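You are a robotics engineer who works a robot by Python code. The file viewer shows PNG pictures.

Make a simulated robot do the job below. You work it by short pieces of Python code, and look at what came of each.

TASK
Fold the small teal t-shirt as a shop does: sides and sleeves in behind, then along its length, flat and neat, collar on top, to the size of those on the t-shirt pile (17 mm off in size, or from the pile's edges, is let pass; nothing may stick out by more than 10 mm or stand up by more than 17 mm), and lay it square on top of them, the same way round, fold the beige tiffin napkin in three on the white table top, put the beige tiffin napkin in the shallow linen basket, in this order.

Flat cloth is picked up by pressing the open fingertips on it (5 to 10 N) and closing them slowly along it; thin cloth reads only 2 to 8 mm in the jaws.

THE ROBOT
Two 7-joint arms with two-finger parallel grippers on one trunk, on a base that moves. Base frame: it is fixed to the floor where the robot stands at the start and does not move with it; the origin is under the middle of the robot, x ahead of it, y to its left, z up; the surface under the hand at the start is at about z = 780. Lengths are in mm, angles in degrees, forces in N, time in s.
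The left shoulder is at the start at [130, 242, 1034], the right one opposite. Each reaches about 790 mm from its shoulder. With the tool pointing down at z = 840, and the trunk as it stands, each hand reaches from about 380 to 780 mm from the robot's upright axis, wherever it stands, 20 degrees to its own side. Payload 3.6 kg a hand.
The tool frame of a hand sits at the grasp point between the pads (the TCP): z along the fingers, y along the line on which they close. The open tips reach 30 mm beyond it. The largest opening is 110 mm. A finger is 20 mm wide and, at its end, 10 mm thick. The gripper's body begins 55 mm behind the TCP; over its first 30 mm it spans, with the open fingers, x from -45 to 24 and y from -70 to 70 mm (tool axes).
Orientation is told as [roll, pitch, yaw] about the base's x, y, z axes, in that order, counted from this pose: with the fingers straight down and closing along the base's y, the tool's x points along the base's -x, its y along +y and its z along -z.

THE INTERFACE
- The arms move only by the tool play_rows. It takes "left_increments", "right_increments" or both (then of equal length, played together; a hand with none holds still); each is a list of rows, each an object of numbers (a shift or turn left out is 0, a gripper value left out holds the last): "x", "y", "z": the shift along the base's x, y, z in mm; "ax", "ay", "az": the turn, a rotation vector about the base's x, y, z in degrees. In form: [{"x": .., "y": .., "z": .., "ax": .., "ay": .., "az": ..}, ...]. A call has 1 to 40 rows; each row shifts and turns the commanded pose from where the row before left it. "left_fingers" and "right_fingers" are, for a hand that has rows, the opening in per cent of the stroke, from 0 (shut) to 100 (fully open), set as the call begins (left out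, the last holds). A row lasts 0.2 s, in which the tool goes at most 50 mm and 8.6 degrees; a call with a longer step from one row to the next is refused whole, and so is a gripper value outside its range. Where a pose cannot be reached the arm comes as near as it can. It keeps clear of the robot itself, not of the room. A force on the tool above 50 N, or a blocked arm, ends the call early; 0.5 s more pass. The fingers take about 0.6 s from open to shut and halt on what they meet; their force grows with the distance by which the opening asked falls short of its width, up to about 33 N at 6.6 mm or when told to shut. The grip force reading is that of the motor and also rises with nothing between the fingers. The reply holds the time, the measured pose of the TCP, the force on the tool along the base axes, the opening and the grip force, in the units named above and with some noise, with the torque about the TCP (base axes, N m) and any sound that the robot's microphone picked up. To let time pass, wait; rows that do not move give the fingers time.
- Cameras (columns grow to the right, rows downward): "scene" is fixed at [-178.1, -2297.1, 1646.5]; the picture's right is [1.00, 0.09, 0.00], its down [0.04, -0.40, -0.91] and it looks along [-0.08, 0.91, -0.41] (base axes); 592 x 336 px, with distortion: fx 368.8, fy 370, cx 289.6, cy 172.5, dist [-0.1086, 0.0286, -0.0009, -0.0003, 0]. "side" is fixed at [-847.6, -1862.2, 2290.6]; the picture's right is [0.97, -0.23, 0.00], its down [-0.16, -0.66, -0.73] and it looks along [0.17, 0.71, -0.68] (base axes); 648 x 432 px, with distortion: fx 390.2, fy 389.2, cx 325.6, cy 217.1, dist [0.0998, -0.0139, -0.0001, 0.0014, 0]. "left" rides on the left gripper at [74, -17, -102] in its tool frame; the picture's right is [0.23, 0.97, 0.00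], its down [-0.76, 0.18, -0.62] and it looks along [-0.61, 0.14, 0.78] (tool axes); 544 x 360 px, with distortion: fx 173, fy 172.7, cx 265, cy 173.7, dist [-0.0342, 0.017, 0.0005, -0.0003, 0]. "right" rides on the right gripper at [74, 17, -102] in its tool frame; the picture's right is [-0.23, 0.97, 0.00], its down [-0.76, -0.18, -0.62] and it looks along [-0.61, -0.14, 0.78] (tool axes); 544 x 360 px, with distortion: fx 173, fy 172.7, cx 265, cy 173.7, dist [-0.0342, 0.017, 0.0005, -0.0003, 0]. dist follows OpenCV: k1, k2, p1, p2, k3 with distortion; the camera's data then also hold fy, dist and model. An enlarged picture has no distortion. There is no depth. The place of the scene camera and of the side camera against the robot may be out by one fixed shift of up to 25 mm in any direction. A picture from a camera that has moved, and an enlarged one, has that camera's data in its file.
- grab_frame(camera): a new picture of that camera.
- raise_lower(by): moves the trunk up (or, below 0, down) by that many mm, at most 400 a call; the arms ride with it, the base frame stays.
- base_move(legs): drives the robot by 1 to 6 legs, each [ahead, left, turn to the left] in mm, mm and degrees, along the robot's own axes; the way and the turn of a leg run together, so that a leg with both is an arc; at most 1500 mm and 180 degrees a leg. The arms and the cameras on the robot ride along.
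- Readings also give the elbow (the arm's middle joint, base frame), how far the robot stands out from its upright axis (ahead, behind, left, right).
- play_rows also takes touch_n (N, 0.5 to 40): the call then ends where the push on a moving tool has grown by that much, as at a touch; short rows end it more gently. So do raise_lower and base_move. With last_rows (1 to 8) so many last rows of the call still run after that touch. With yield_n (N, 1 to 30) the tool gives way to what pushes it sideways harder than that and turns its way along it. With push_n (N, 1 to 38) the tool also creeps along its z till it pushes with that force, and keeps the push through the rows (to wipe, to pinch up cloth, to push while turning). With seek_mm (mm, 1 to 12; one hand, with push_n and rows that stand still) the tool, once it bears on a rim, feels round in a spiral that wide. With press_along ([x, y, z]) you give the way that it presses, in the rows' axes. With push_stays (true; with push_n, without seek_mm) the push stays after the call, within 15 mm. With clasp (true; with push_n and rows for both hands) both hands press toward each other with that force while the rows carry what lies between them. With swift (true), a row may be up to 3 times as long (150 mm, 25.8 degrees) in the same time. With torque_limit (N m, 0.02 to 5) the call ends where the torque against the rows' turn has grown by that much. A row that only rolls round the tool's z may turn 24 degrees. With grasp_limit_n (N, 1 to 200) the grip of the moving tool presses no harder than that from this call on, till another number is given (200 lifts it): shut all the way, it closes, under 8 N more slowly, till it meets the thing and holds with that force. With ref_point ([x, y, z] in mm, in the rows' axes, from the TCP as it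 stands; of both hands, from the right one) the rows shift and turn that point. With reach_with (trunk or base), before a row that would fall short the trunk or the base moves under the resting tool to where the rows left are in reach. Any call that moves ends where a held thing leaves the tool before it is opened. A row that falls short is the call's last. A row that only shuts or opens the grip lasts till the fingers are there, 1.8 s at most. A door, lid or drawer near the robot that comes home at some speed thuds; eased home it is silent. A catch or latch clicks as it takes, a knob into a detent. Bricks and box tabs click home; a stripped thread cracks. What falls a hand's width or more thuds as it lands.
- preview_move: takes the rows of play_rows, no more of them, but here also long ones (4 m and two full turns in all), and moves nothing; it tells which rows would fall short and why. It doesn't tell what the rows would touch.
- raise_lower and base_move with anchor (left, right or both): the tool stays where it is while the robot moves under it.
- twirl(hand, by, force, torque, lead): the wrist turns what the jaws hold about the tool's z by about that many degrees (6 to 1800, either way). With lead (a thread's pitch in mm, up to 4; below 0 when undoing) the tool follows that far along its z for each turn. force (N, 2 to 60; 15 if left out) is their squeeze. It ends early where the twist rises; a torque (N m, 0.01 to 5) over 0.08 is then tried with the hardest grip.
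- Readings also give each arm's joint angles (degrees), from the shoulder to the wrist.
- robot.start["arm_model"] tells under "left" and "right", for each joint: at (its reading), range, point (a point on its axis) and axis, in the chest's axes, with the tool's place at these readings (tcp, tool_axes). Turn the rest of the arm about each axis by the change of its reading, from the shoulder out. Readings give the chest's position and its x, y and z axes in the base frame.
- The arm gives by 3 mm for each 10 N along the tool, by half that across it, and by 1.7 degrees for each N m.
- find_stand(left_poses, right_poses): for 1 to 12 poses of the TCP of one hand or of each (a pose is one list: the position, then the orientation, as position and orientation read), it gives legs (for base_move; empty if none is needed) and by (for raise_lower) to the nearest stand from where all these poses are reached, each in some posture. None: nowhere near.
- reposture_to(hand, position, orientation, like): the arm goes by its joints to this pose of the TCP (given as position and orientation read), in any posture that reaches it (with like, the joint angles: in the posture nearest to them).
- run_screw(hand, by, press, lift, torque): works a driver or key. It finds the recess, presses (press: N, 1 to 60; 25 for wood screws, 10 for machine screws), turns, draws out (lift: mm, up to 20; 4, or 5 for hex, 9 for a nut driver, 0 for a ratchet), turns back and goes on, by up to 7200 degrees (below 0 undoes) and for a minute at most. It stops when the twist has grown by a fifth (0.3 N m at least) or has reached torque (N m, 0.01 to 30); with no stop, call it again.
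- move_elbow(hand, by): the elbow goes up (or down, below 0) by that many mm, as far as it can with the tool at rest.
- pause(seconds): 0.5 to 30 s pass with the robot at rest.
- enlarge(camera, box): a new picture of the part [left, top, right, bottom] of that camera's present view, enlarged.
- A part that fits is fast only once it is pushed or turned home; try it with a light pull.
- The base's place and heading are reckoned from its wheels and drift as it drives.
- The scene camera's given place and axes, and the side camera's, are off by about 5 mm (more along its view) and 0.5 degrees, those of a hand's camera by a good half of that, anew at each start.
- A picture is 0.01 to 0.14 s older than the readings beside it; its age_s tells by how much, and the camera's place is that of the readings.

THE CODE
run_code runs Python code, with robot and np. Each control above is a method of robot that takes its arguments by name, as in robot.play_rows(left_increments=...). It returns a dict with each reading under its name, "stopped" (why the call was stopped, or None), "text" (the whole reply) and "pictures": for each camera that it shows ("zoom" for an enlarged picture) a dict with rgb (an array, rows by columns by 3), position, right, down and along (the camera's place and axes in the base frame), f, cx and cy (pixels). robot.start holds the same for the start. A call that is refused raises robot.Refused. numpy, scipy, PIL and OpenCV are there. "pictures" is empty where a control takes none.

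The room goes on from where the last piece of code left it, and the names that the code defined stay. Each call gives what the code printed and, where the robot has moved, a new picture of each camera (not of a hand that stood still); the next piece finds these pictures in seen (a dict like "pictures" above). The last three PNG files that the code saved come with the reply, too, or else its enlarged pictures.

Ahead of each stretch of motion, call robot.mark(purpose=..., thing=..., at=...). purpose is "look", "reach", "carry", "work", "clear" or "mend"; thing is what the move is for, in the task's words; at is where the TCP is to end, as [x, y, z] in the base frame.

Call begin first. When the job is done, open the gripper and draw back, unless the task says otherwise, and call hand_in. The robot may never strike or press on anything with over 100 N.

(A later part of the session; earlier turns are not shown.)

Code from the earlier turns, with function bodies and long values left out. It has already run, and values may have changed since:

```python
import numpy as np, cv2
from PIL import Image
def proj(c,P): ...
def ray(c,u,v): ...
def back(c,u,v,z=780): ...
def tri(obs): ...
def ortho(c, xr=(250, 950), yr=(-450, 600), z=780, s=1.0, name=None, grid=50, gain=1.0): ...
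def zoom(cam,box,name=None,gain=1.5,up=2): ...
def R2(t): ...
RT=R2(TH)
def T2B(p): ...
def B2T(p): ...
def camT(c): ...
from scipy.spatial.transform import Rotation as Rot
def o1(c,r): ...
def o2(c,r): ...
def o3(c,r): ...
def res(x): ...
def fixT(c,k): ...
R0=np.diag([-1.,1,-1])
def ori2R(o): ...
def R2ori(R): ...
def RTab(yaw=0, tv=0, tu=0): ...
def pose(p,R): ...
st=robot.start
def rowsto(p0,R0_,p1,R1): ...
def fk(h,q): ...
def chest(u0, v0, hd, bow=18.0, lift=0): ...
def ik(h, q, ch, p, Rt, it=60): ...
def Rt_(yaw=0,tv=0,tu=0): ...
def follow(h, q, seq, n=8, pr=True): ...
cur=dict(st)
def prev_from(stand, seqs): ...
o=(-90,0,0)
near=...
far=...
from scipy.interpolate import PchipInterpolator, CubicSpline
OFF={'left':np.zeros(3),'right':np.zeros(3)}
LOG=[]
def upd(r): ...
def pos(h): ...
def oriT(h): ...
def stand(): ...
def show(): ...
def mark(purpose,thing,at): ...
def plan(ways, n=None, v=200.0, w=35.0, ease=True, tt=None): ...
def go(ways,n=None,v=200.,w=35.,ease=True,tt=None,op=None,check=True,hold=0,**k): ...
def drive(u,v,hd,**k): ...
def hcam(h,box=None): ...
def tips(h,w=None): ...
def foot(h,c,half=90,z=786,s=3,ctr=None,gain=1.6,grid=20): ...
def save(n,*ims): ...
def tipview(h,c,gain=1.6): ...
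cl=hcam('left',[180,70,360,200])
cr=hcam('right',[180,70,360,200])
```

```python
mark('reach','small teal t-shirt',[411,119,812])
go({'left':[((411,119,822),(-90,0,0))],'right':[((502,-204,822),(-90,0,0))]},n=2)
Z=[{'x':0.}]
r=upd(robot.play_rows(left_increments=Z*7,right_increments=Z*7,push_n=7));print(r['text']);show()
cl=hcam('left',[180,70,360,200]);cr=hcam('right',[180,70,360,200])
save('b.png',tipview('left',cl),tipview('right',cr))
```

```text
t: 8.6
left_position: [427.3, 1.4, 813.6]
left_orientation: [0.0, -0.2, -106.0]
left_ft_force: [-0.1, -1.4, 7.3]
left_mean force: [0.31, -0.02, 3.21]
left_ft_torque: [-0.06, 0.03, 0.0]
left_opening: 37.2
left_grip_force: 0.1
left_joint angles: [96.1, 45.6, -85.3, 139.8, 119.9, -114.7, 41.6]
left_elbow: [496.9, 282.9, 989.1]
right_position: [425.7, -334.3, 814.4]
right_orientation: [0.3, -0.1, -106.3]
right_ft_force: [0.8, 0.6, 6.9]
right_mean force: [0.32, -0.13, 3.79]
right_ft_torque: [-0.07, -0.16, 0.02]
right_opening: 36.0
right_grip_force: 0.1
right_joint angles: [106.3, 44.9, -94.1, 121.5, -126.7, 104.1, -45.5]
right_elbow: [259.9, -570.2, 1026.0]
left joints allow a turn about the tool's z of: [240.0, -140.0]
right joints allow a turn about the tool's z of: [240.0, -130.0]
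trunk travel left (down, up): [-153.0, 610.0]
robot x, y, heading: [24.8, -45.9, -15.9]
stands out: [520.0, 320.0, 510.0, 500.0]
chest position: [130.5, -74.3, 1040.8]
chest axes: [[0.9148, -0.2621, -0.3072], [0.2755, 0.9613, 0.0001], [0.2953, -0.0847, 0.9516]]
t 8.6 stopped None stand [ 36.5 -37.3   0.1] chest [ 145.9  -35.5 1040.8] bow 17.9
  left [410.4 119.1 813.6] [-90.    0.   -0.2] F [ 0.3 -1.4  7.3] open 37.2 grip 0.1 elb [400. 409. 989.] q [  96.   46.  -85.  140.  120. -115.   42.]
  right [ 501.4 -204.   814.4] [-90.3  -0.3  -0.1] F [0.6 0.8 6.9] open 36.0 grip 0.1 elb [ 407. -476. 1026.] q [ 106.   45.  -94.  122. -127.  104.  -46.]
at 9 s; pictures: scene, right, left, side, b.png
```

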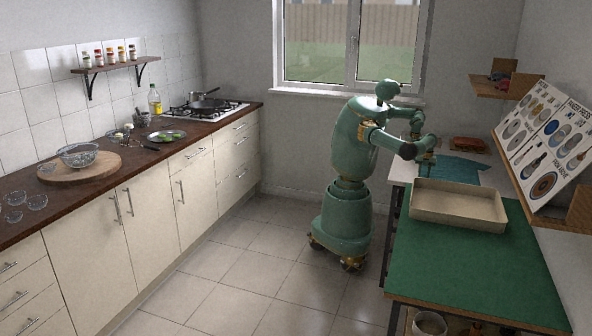

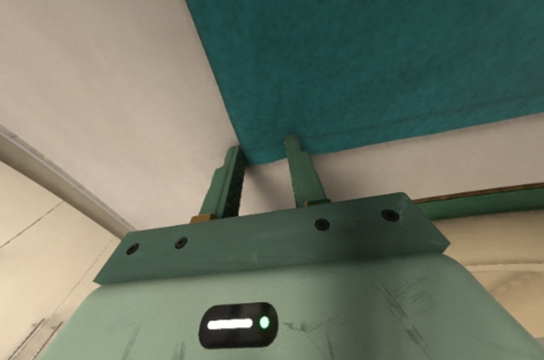

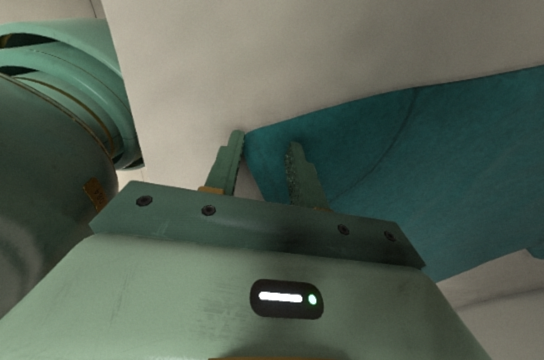

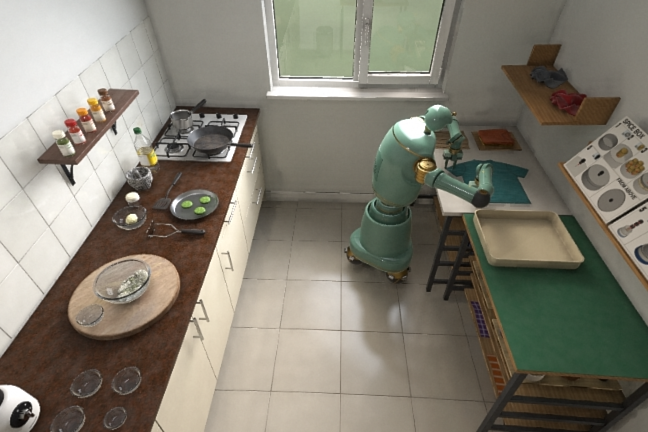

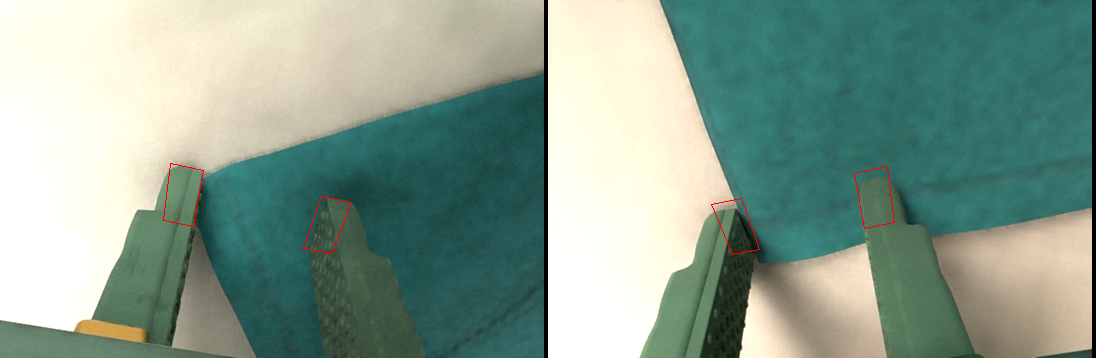

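```python
def rowT(du=0,dv=0,dz=0):
    d=T2B([du,dv,dz]);return dict(x=float(d[0]),y=float(d[1]),z=float(d[2]))
mark('work','small teal t-shirt',[425,119,813])
rows=[rowT(4.5)]*3+[rowT()]*3
r=upd(robot.play_rows(left_increments=rows,right_increments=rows,left_fingers=0,right_fingers=0,push_n=7,grasp_limit_n=25));show()
cl=hcam('left',[180,70,360,200]);cr=hcam('right',[180,70,360,200])
save('b.png',tipview('left',cl),tipview('right',cr))
```

```text
t 10.0 stopped None stand [ 36.5 -37.3   0.1] chest [ 145.8  -35.4 1040.9] bow 17.9
  left [423.4 118.9 813.8] [-90.2  -0.1  -0.1] F [-0.6  0.7  7.4] open 3.6 grip 26.4 elb [401. 408. 989.] q [  96.   45.  -85.  137.  120. -115.   39.]
  right [ 514.6 -204.3  814.5] [-90.3  -0.4  -0.1] F [ 0.3 -0.2  5.6] open 3.3 grip 33.0 elb [ 409. -474. 1027.] q [ 106.   44.  -94.  119. -126.  104.  -48.]
at 10 s; pictures: scene, right, left, side, b.png
```

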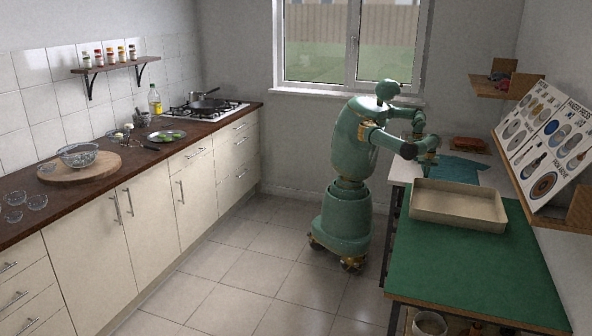

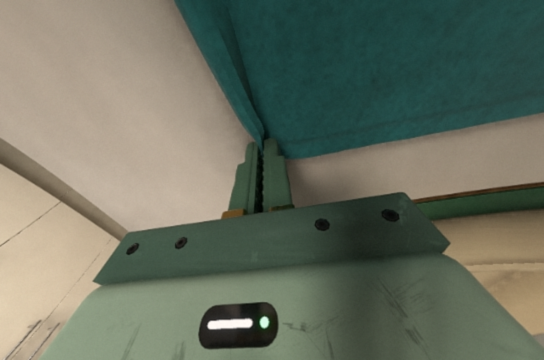

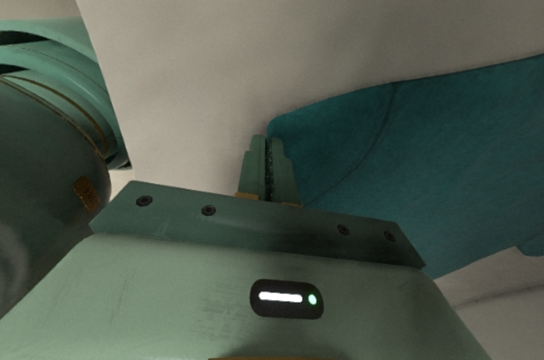

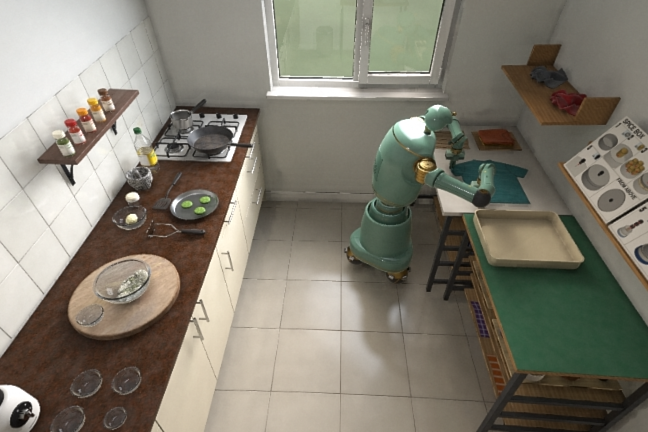

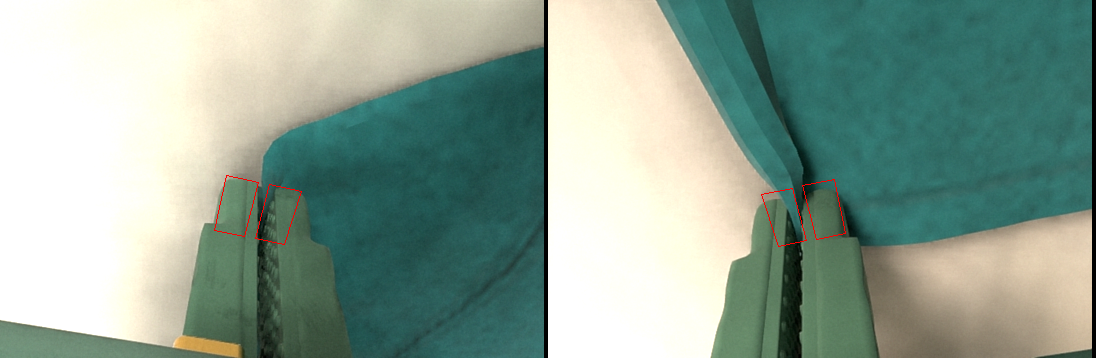

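```python
def arc(p0,uf,angs,z1=830,k=0.82,z0=814):
    R=uf-p0[0];out=[]
    for a in angs:
        t=np.radians(a);out.append(((uf-R*np.cos(t),p0[1],z0+(z1-z0)*a/180+k*abs(R)*np.sin(t)),None))
    return out
PL,PR=pos('left'),pos('right');UF=554.5
mark('work','small teal t-shirt',[685,119,830])
go({'left':arc(PL,UF,[20,45,70,90]),'right':arc(PR,UF,[20,45,70,90])},v=130);show()
zs=zoom('side',[420,120,545,220],'a.png');zsc=zoom('scene',[390,120,505,200],'b.png')
```

```text
t 13.0 stopped None stand [ 36.5 -37.3   0.1] chest [ 147.5  -35.5 1040. ] bow 18.0
  left [554.9 119.1 927.4] [-90.2   0.   -0. ] F [ 0.1 -0.2 -0.1] open 3.6 grip 26.5 elb [ 430.  374. 1059.] q [ 112.   38.  -80.  106.  141. -126.   24.]
  right [ 554.5 -204.7  852.1] [-90.3  -0.2  -0. ] F [ 0.2  0.5 -0.1] open 3.3 grip 33.4 elb [ 418. -462. 1049.] q [ 112.   41.  -93.  110. -122.  107.  -56.]
at 13 s; pictures: scene, right, left, side, a.png, b.png
```

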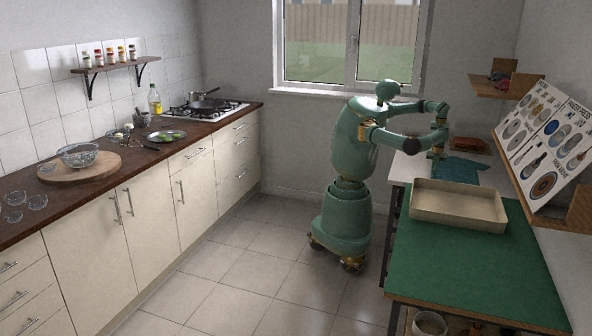

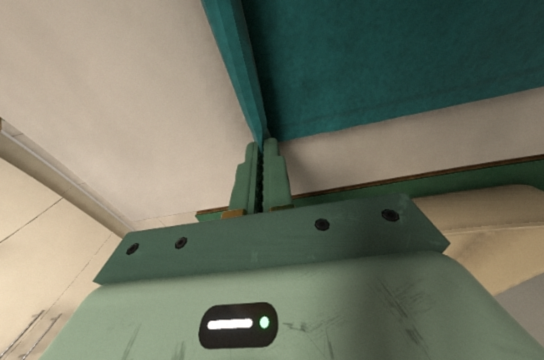

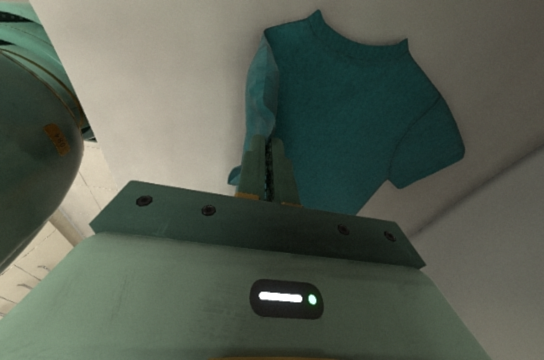

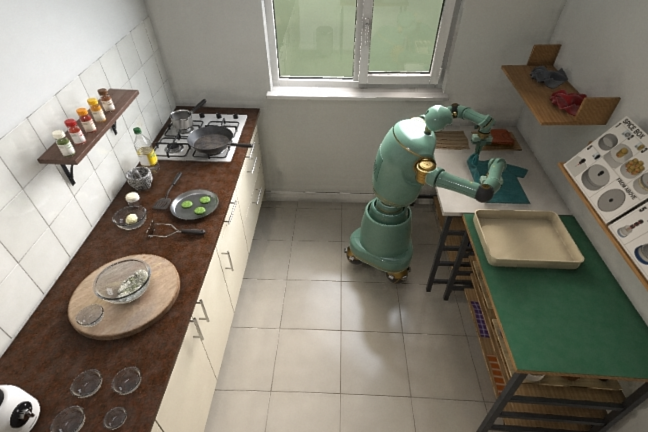

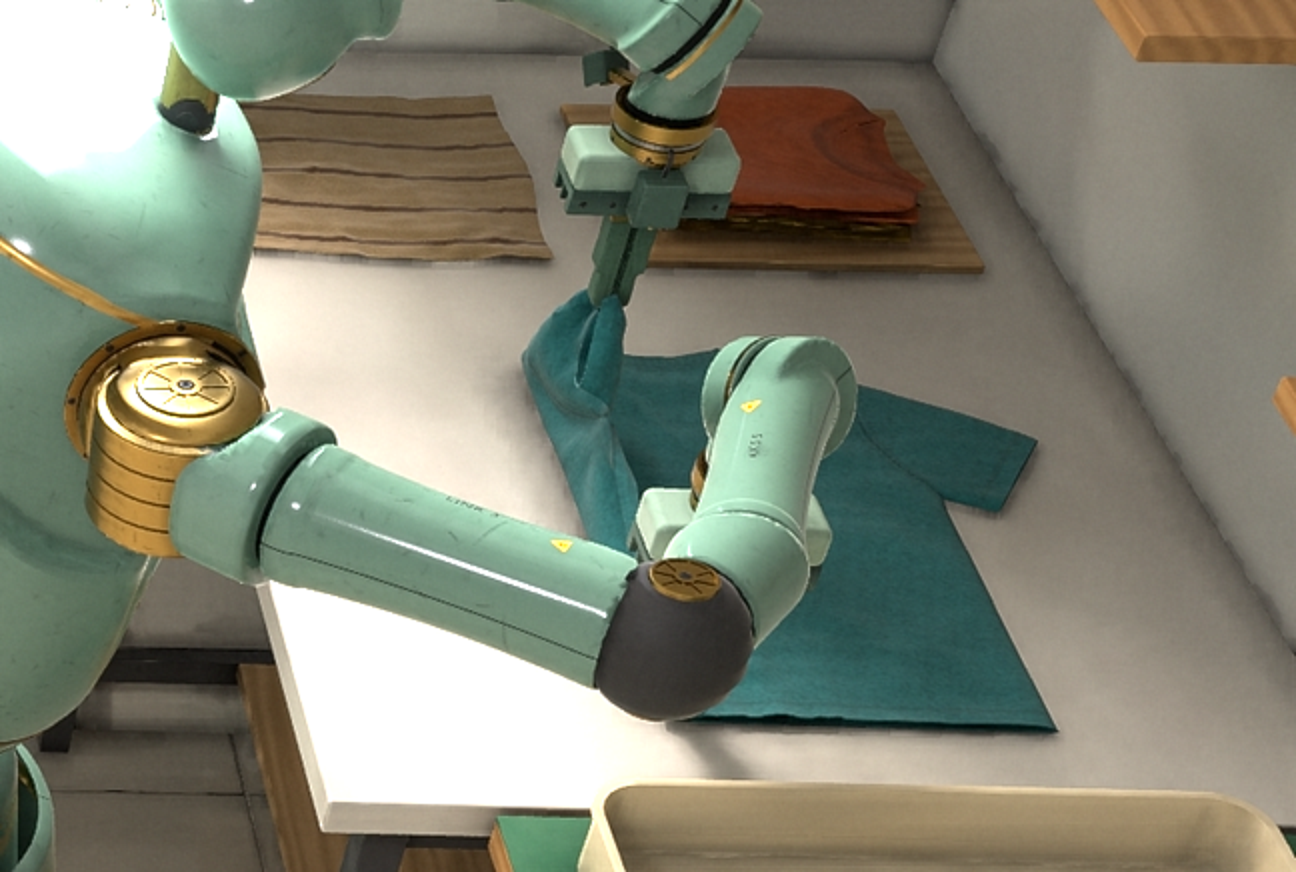

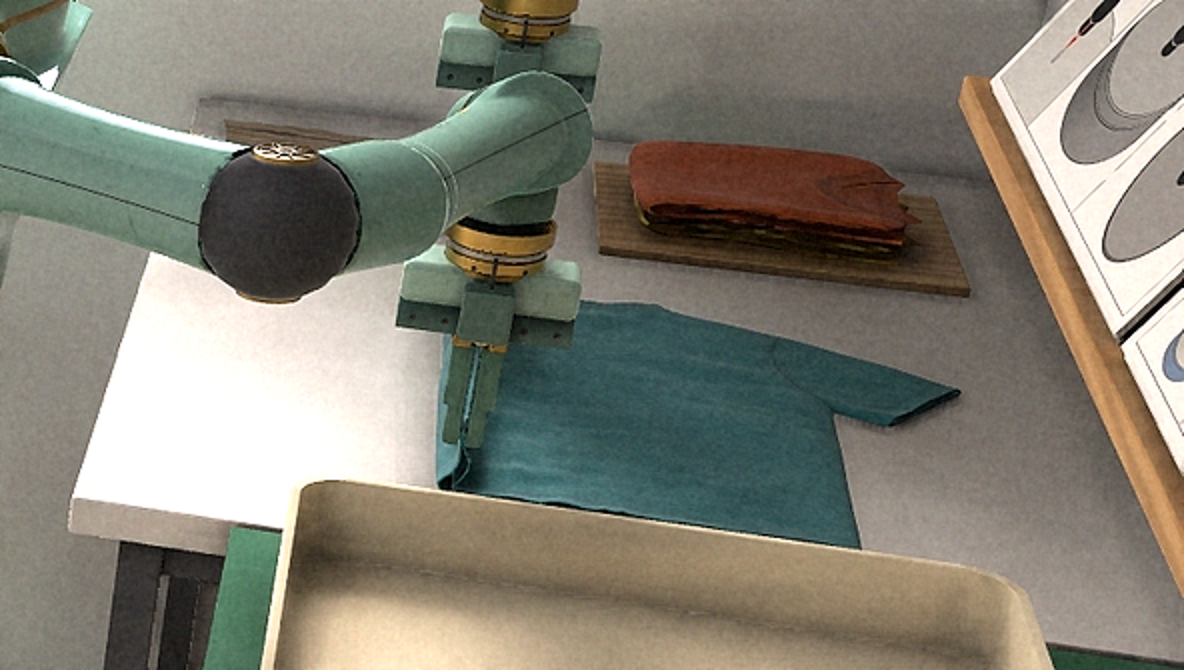

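```python
go({'left':arc(PL,UF,[115,140,160,176],z1=832),'right':arc(PR,UF,[115,140,160,176],z1=832)},v=130);show()
zs=zoom('side',[440,130,545,215],'a.png')
cl=hcam('left',[130,0,430,200]);cr=hcam('right',[130,0,430,200])
save('b.png',tipview('left',cl),tipview('right',cr))
def room(z=795,xr=(440,930),yr=(-260,260),s=1.3,name='c.png',hands=('left','right'),grid=20):
    ims=[ortho(fixT(zoom('side',[440,130,545,215]),'side'),xr,yr,z=z,s=s,gain=1.6,grid=50)]
    for h in hands: ims.append(ortho(hcam(h),xr,yr,z=z,s=s,gain=1.6,grid=50))
    save(name,*ims)
room(s=1.1)
```

```text
t 15.2 stopped None stand [ 36.5 -37.3   0.1] chest [ 147.6  -35.5 1040. ] bow 18.0
  left [684.4 118.4 839.2] [-90.2  -0.1  -0.1] F [ 0.2 -0.2 -0.2] open 3.6 grip 26.3 elb [461. 300. 989.] q [  98.   22.  -72.   70.  119. -123.   -2.]
  right [ 594.7 -204.3  833.5] [-90.3  -0.2  -0. ] F [ 0.   0.3 -0.1] open 3.3 grip 33.1 elb [ 431. -443. 1041.] q [ 110.   37.  -94.   99. -122.  104.  -61.]
at 15 s; pictures: scene, right, left, side, a.png, b.png, c.png
```

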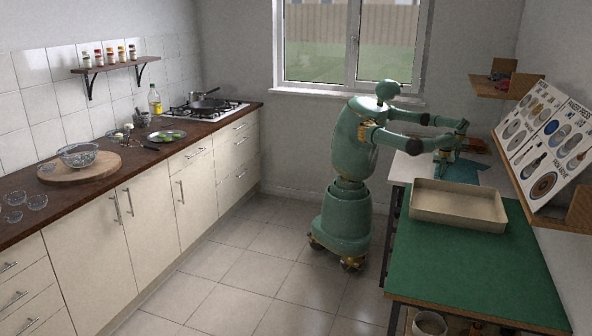

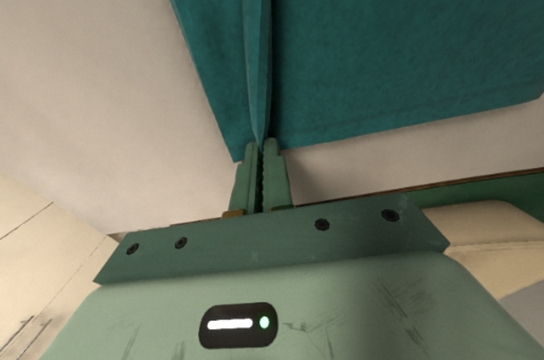

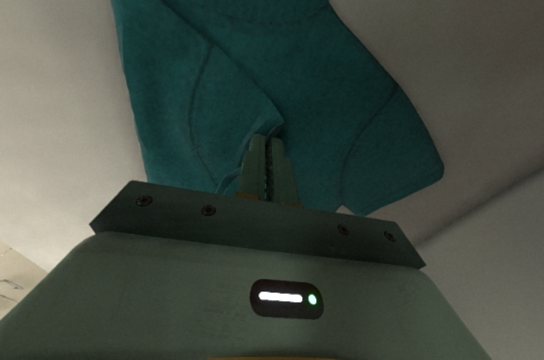

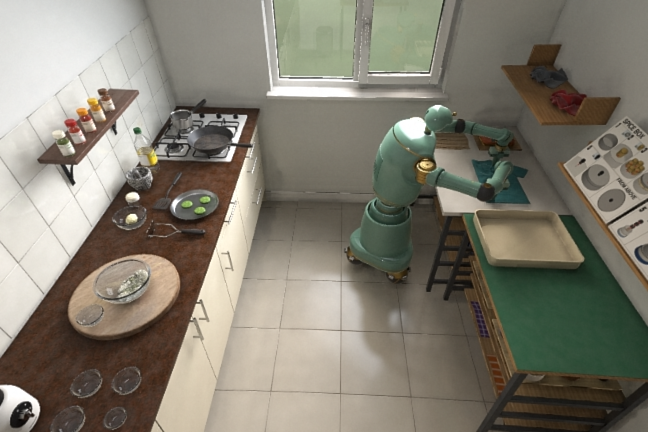

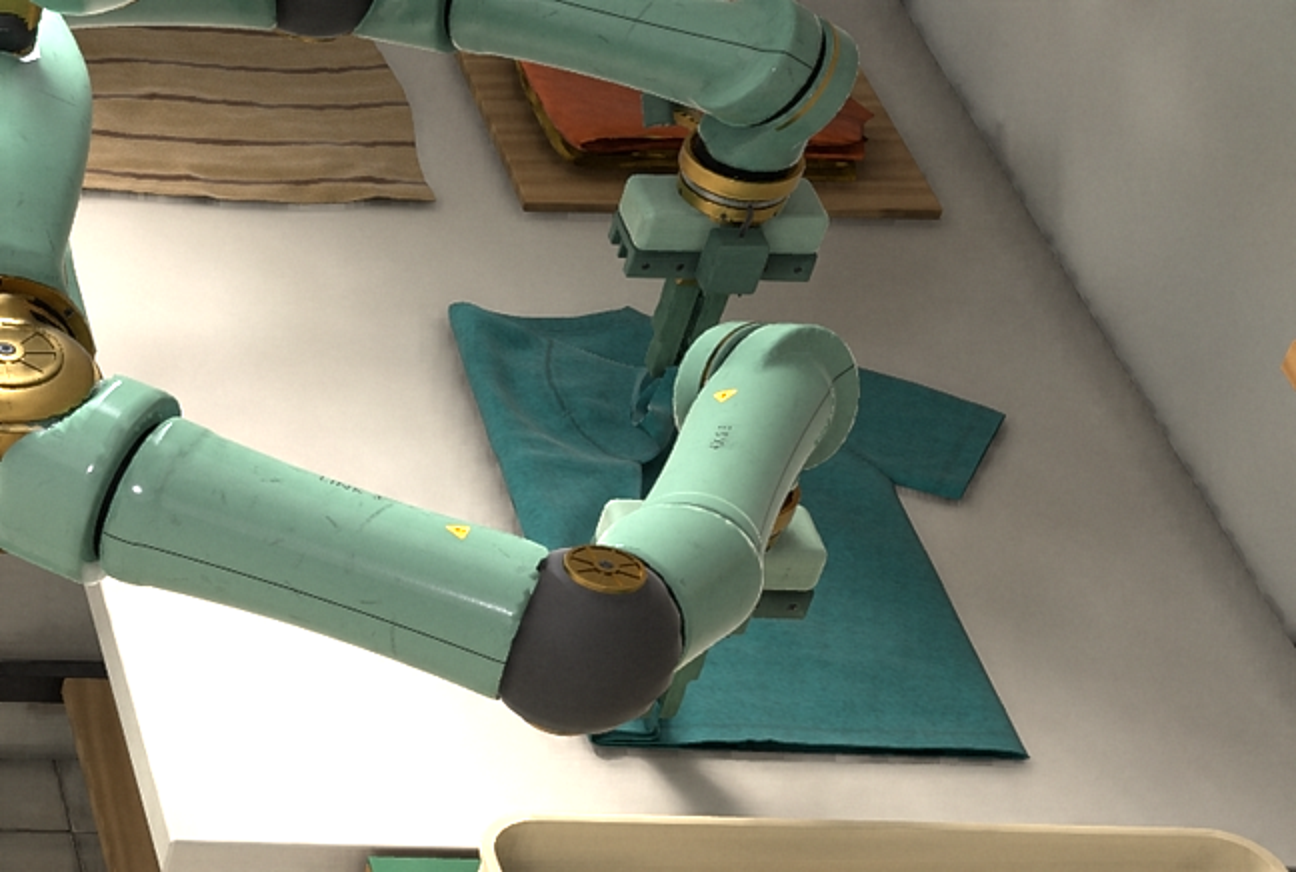

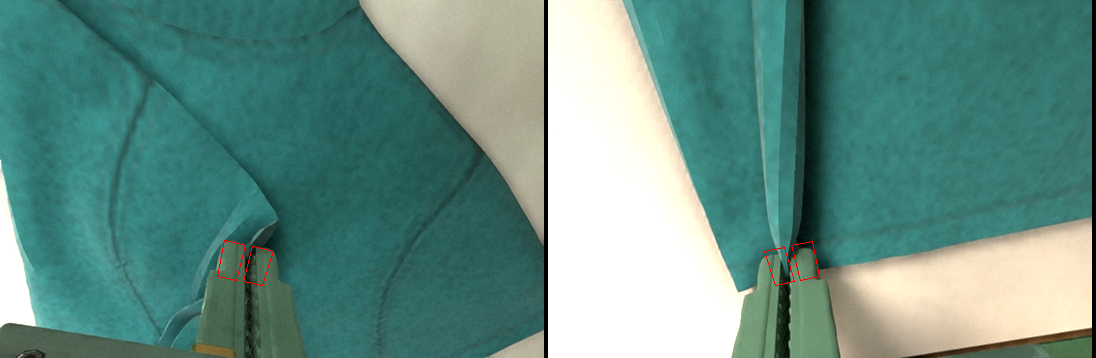

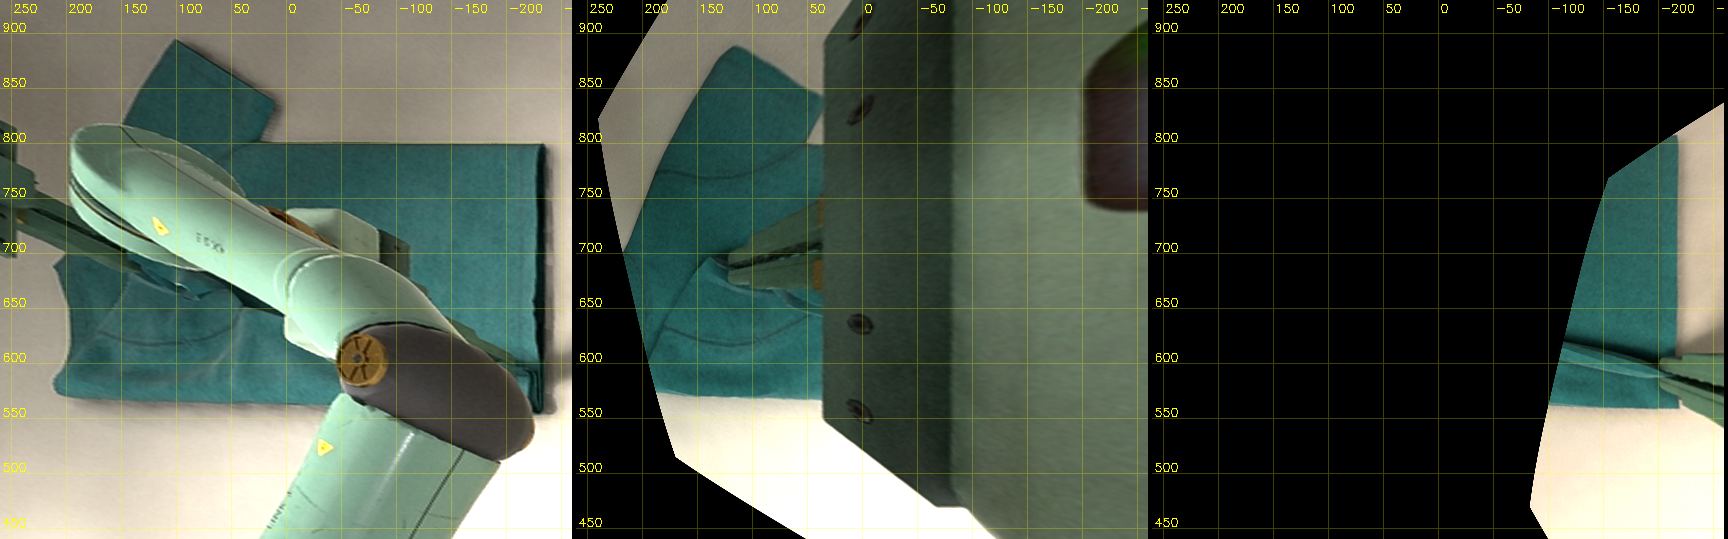

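```python
mark('work','small teal t-shirt',[662,118,829])
go({'left':[((668,118,837),None),((662,118,829),None)],'right':[((589,-204,832),None),((587,-204,828),None)]},n=3,hold=1);show()
room(s=1.5,xr=(500,780))
```

```text
t 16.6 stopped None stand [ 36.5 -37.3   0.1] chest [ 147.5  -35.4 1040. ] bow 18.0
  left [662.3 118.8 829.6] [-90.1  -0.1  -0. ] F [ 0.4 -0.1  0.4] open 3.6 grip 26.4 elb [454. 318. 983.] q [  96.   26.  -73.   78.  119. -122.    2.]
  right [ 587.2 -203.6  828. ] [-90.3  -0.2  -0. ] F [0.2 0.5 0.3] open 3.3 grip 33.2 elb [ 429. -446. 1038.] q [ 109.   38.  -94.  101. -123.  104.  -59.]
at 17 s; pictures: scene, right, left, side
```

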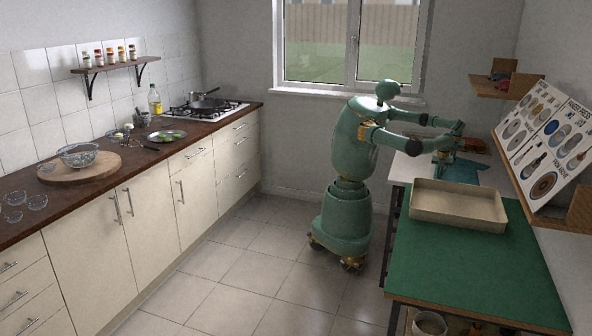

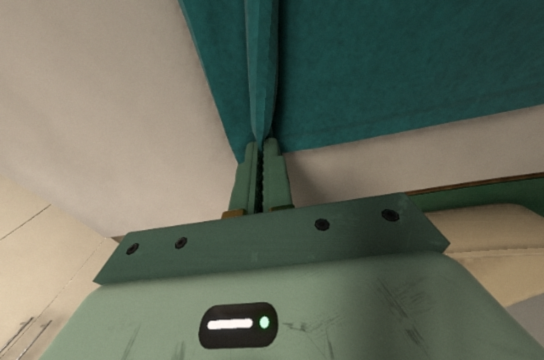

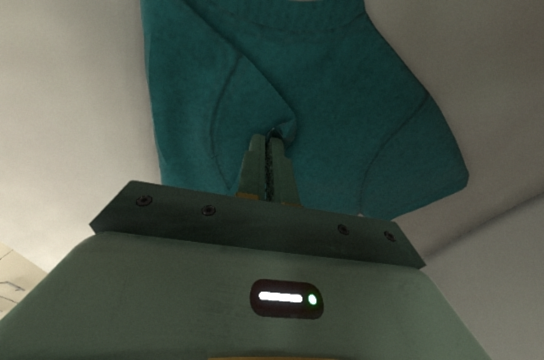

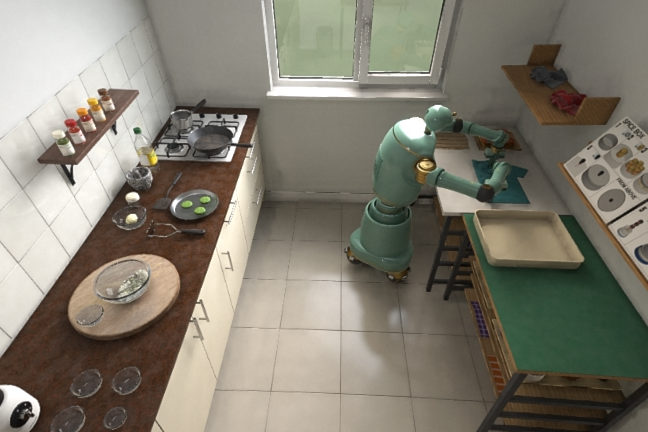

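View /workdir/runs/start0/c.png

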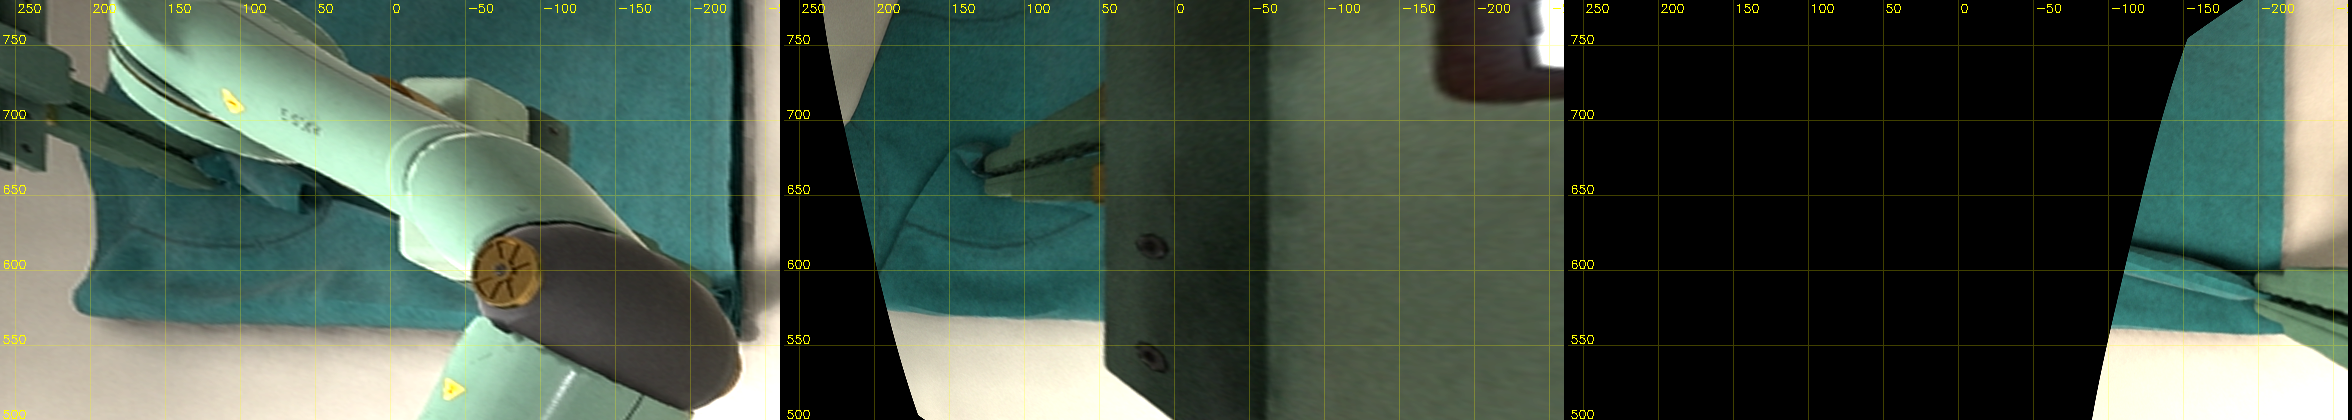

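```python
mark('mend','small teal t-shirt',[575,118,925])
go({'left':[((650,118,868),None),((615,118,908),None),((575,118,926),None)],'right':[((586,-204,834),None),((580,-204,841),None),((570,-204,847),None)]},v=140);show()
room(s=1.2,xr=(480,780),hands=('left',),name='d.png')
zs=zoom('side',[440,130,545,215],'a.png',up=1.5)
```

```text
t 18.8 stopped None stand [ 36.5 -37.3   0.1] chest [ 147.4  -35.4 1040. ] bow 18.0
  left [574.5 118.2 925.1] [-90.2  -0.1   0.1] F [ 0.1 -0.1  0.2] open 3.6 grip 26.3 elb [ 435.  365. 1056.] q [ 112.   36.  -80.  101.  140. -127.   21.]
  right [ 569.5 -203.8  846.7] [-90.3  -0.2  -0. ] F [ 0.1  0.2 -0.1] open 3.3 grip 33.0 elb [ 424. -455. 1048.] q [ 111.   40.  -94.  106. -122.  106.  -58.]
at 20 s; pictures: scene, right, left, side, d.png, a.png
```

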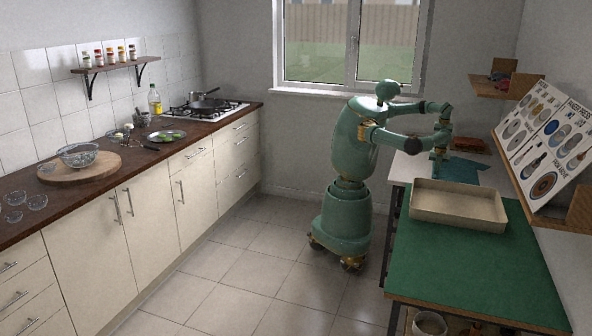

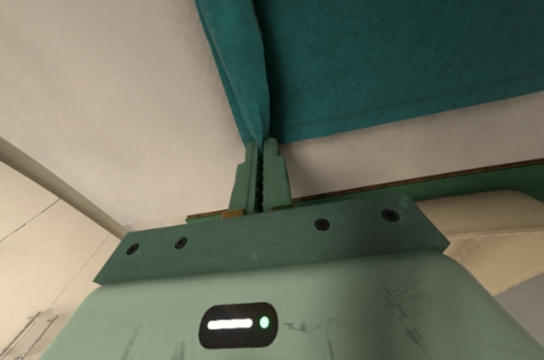

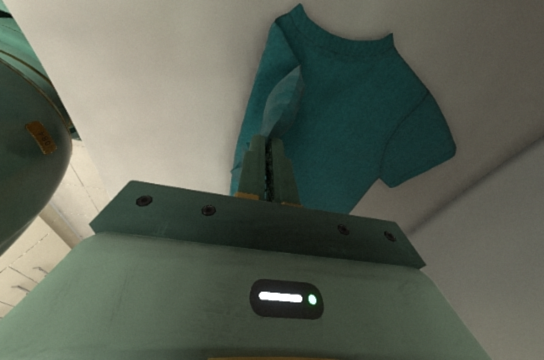

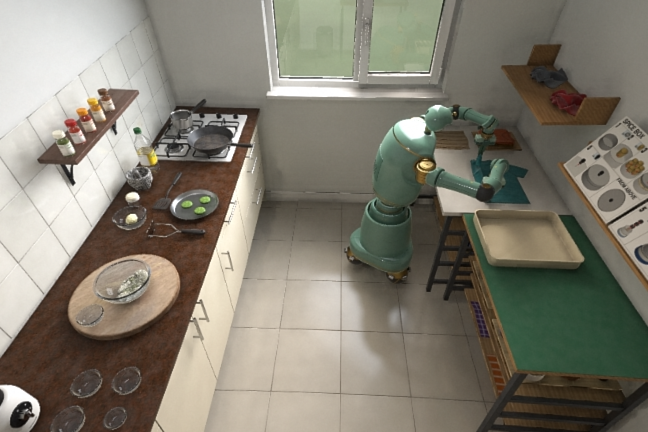

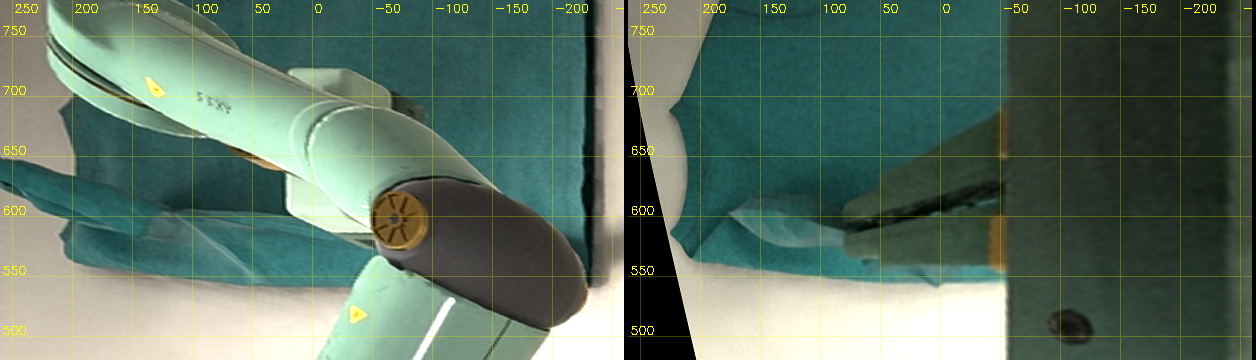

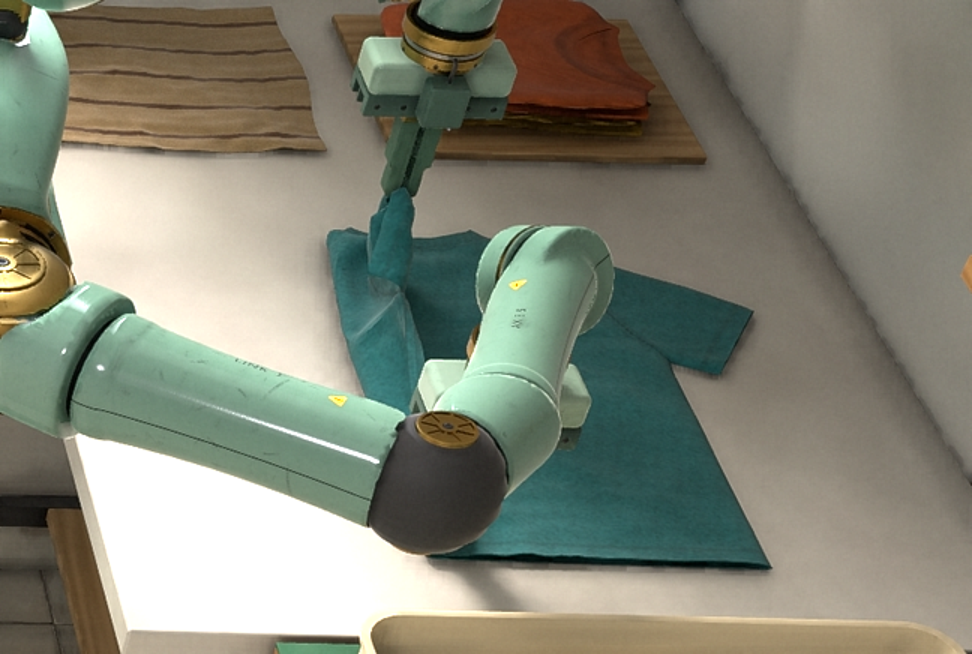

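```python
mark('work','small teal t-shirt',[664,118,831])
go({'left':[((615,118,895),None),((648,118,858),None),((664,118,832),None)],'right':[((577,-204,841),None),((583,-204,834),None),((586,-204,829),None)]},v=130);show()
room(s=1.5,xr=(500,780),name='d.png',hands=('left',))
zs=zoom('side',[440,130,545,215],'a.png',up=1.5)
```

```text
t 21.6 stopped None stand [ 36.5 -37.3   0.1] chest [ 147.7  -35.4 1039.6] bow 18.0
  left [664.2 118.1 831.6] [-90.2  -0.1  -0. ] F [ 0.1 -0.1  0.1] open 3.6 grip 25.8 elb [455. 315. 984.] q [  96.   26.  -73.   77.  120. -123.    1.]
  right [ 586.1 -204.4  829.3] [-90.3  -0.2  -0. ] F [-0.1  0.4  0.4] open 3.3 grip 32.1 elb [ 429. -447. 1039.] q [ 110.   38.  -95.  101. -122.  104.  -59.]
at 22 s; pictures: scene, right, left, side, d.png, a.png
```

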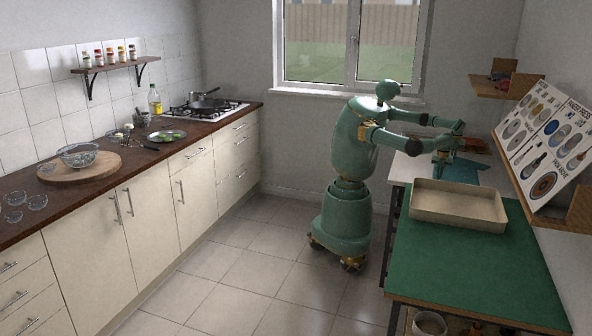

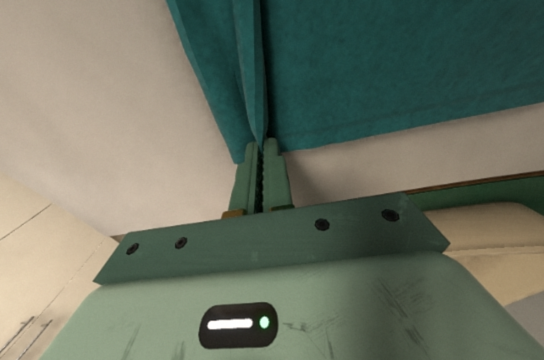

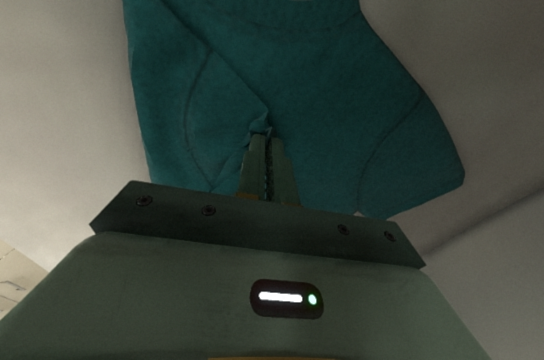

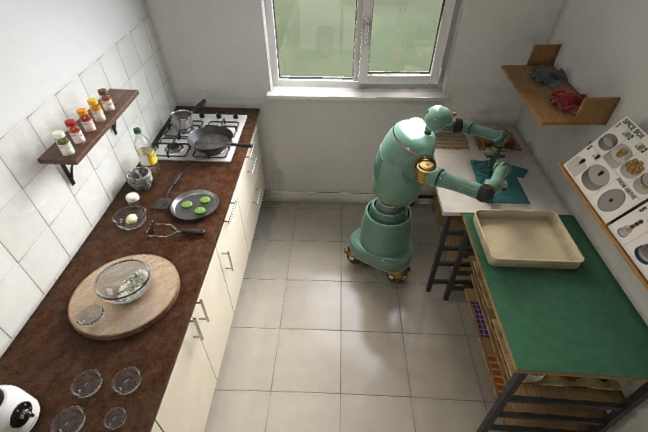

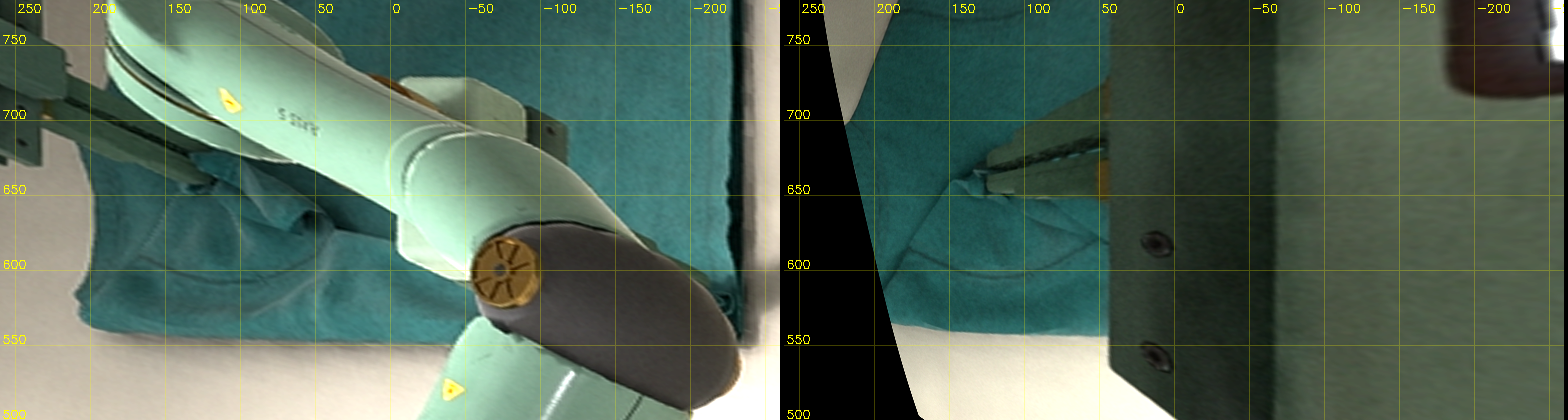

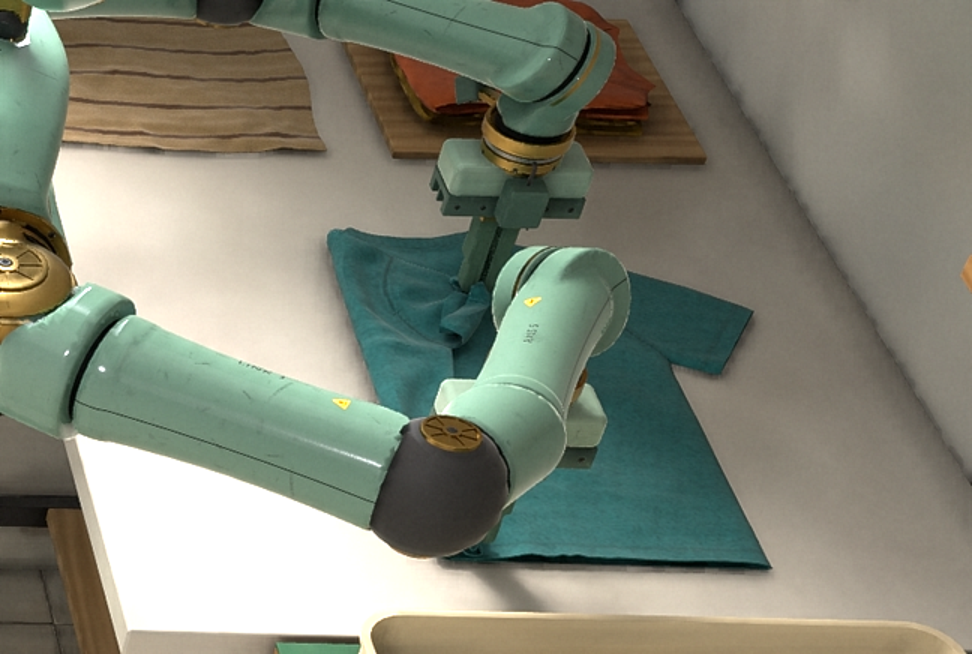

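```python
mark('clear','small teal t-shirt',[690,118,834])
go({'left':[((686,118,833),None)],'right':[((607,-204,831),None)]},n=2,ease=False,hold=1,op={'left':48,'right':46});show()
cl=hcam('left',[160,40,380,200]);cr=hcam('right',[160,40,380,200])
save('b.png',tipview('left',cl,2),tipview('right',cr,2))
zs=zoom('side',[460,140,525,210],'a.png',up=1.7)
```

```text
t 22.3 stopped None stand [ 36.5 -37.3   0.1] chest [ 147.8  -35.6 1039.6] bow 18.0
  left [686.7 117.4 834.1] [-90.1   0.1  -0.1] F [-0.1 -0.1 -0.1] open 47.7 grip 0.0 elb [462. 297. 987.] q [  97.   22.  -72.   69.  118. -123.   -3.]
  right [ 607.3 -204.6  830.8] [-90.3   0.   -0. ] F [-0.3  0.1 -0.3] open 45.6 grip 0.2 elb [ 435. -437. 1041.] q [ 110.   36.  -95.   96. -122.  104.  -63.]
at 23 s; pictures: scene, right, left, side, b.png, a.png
```

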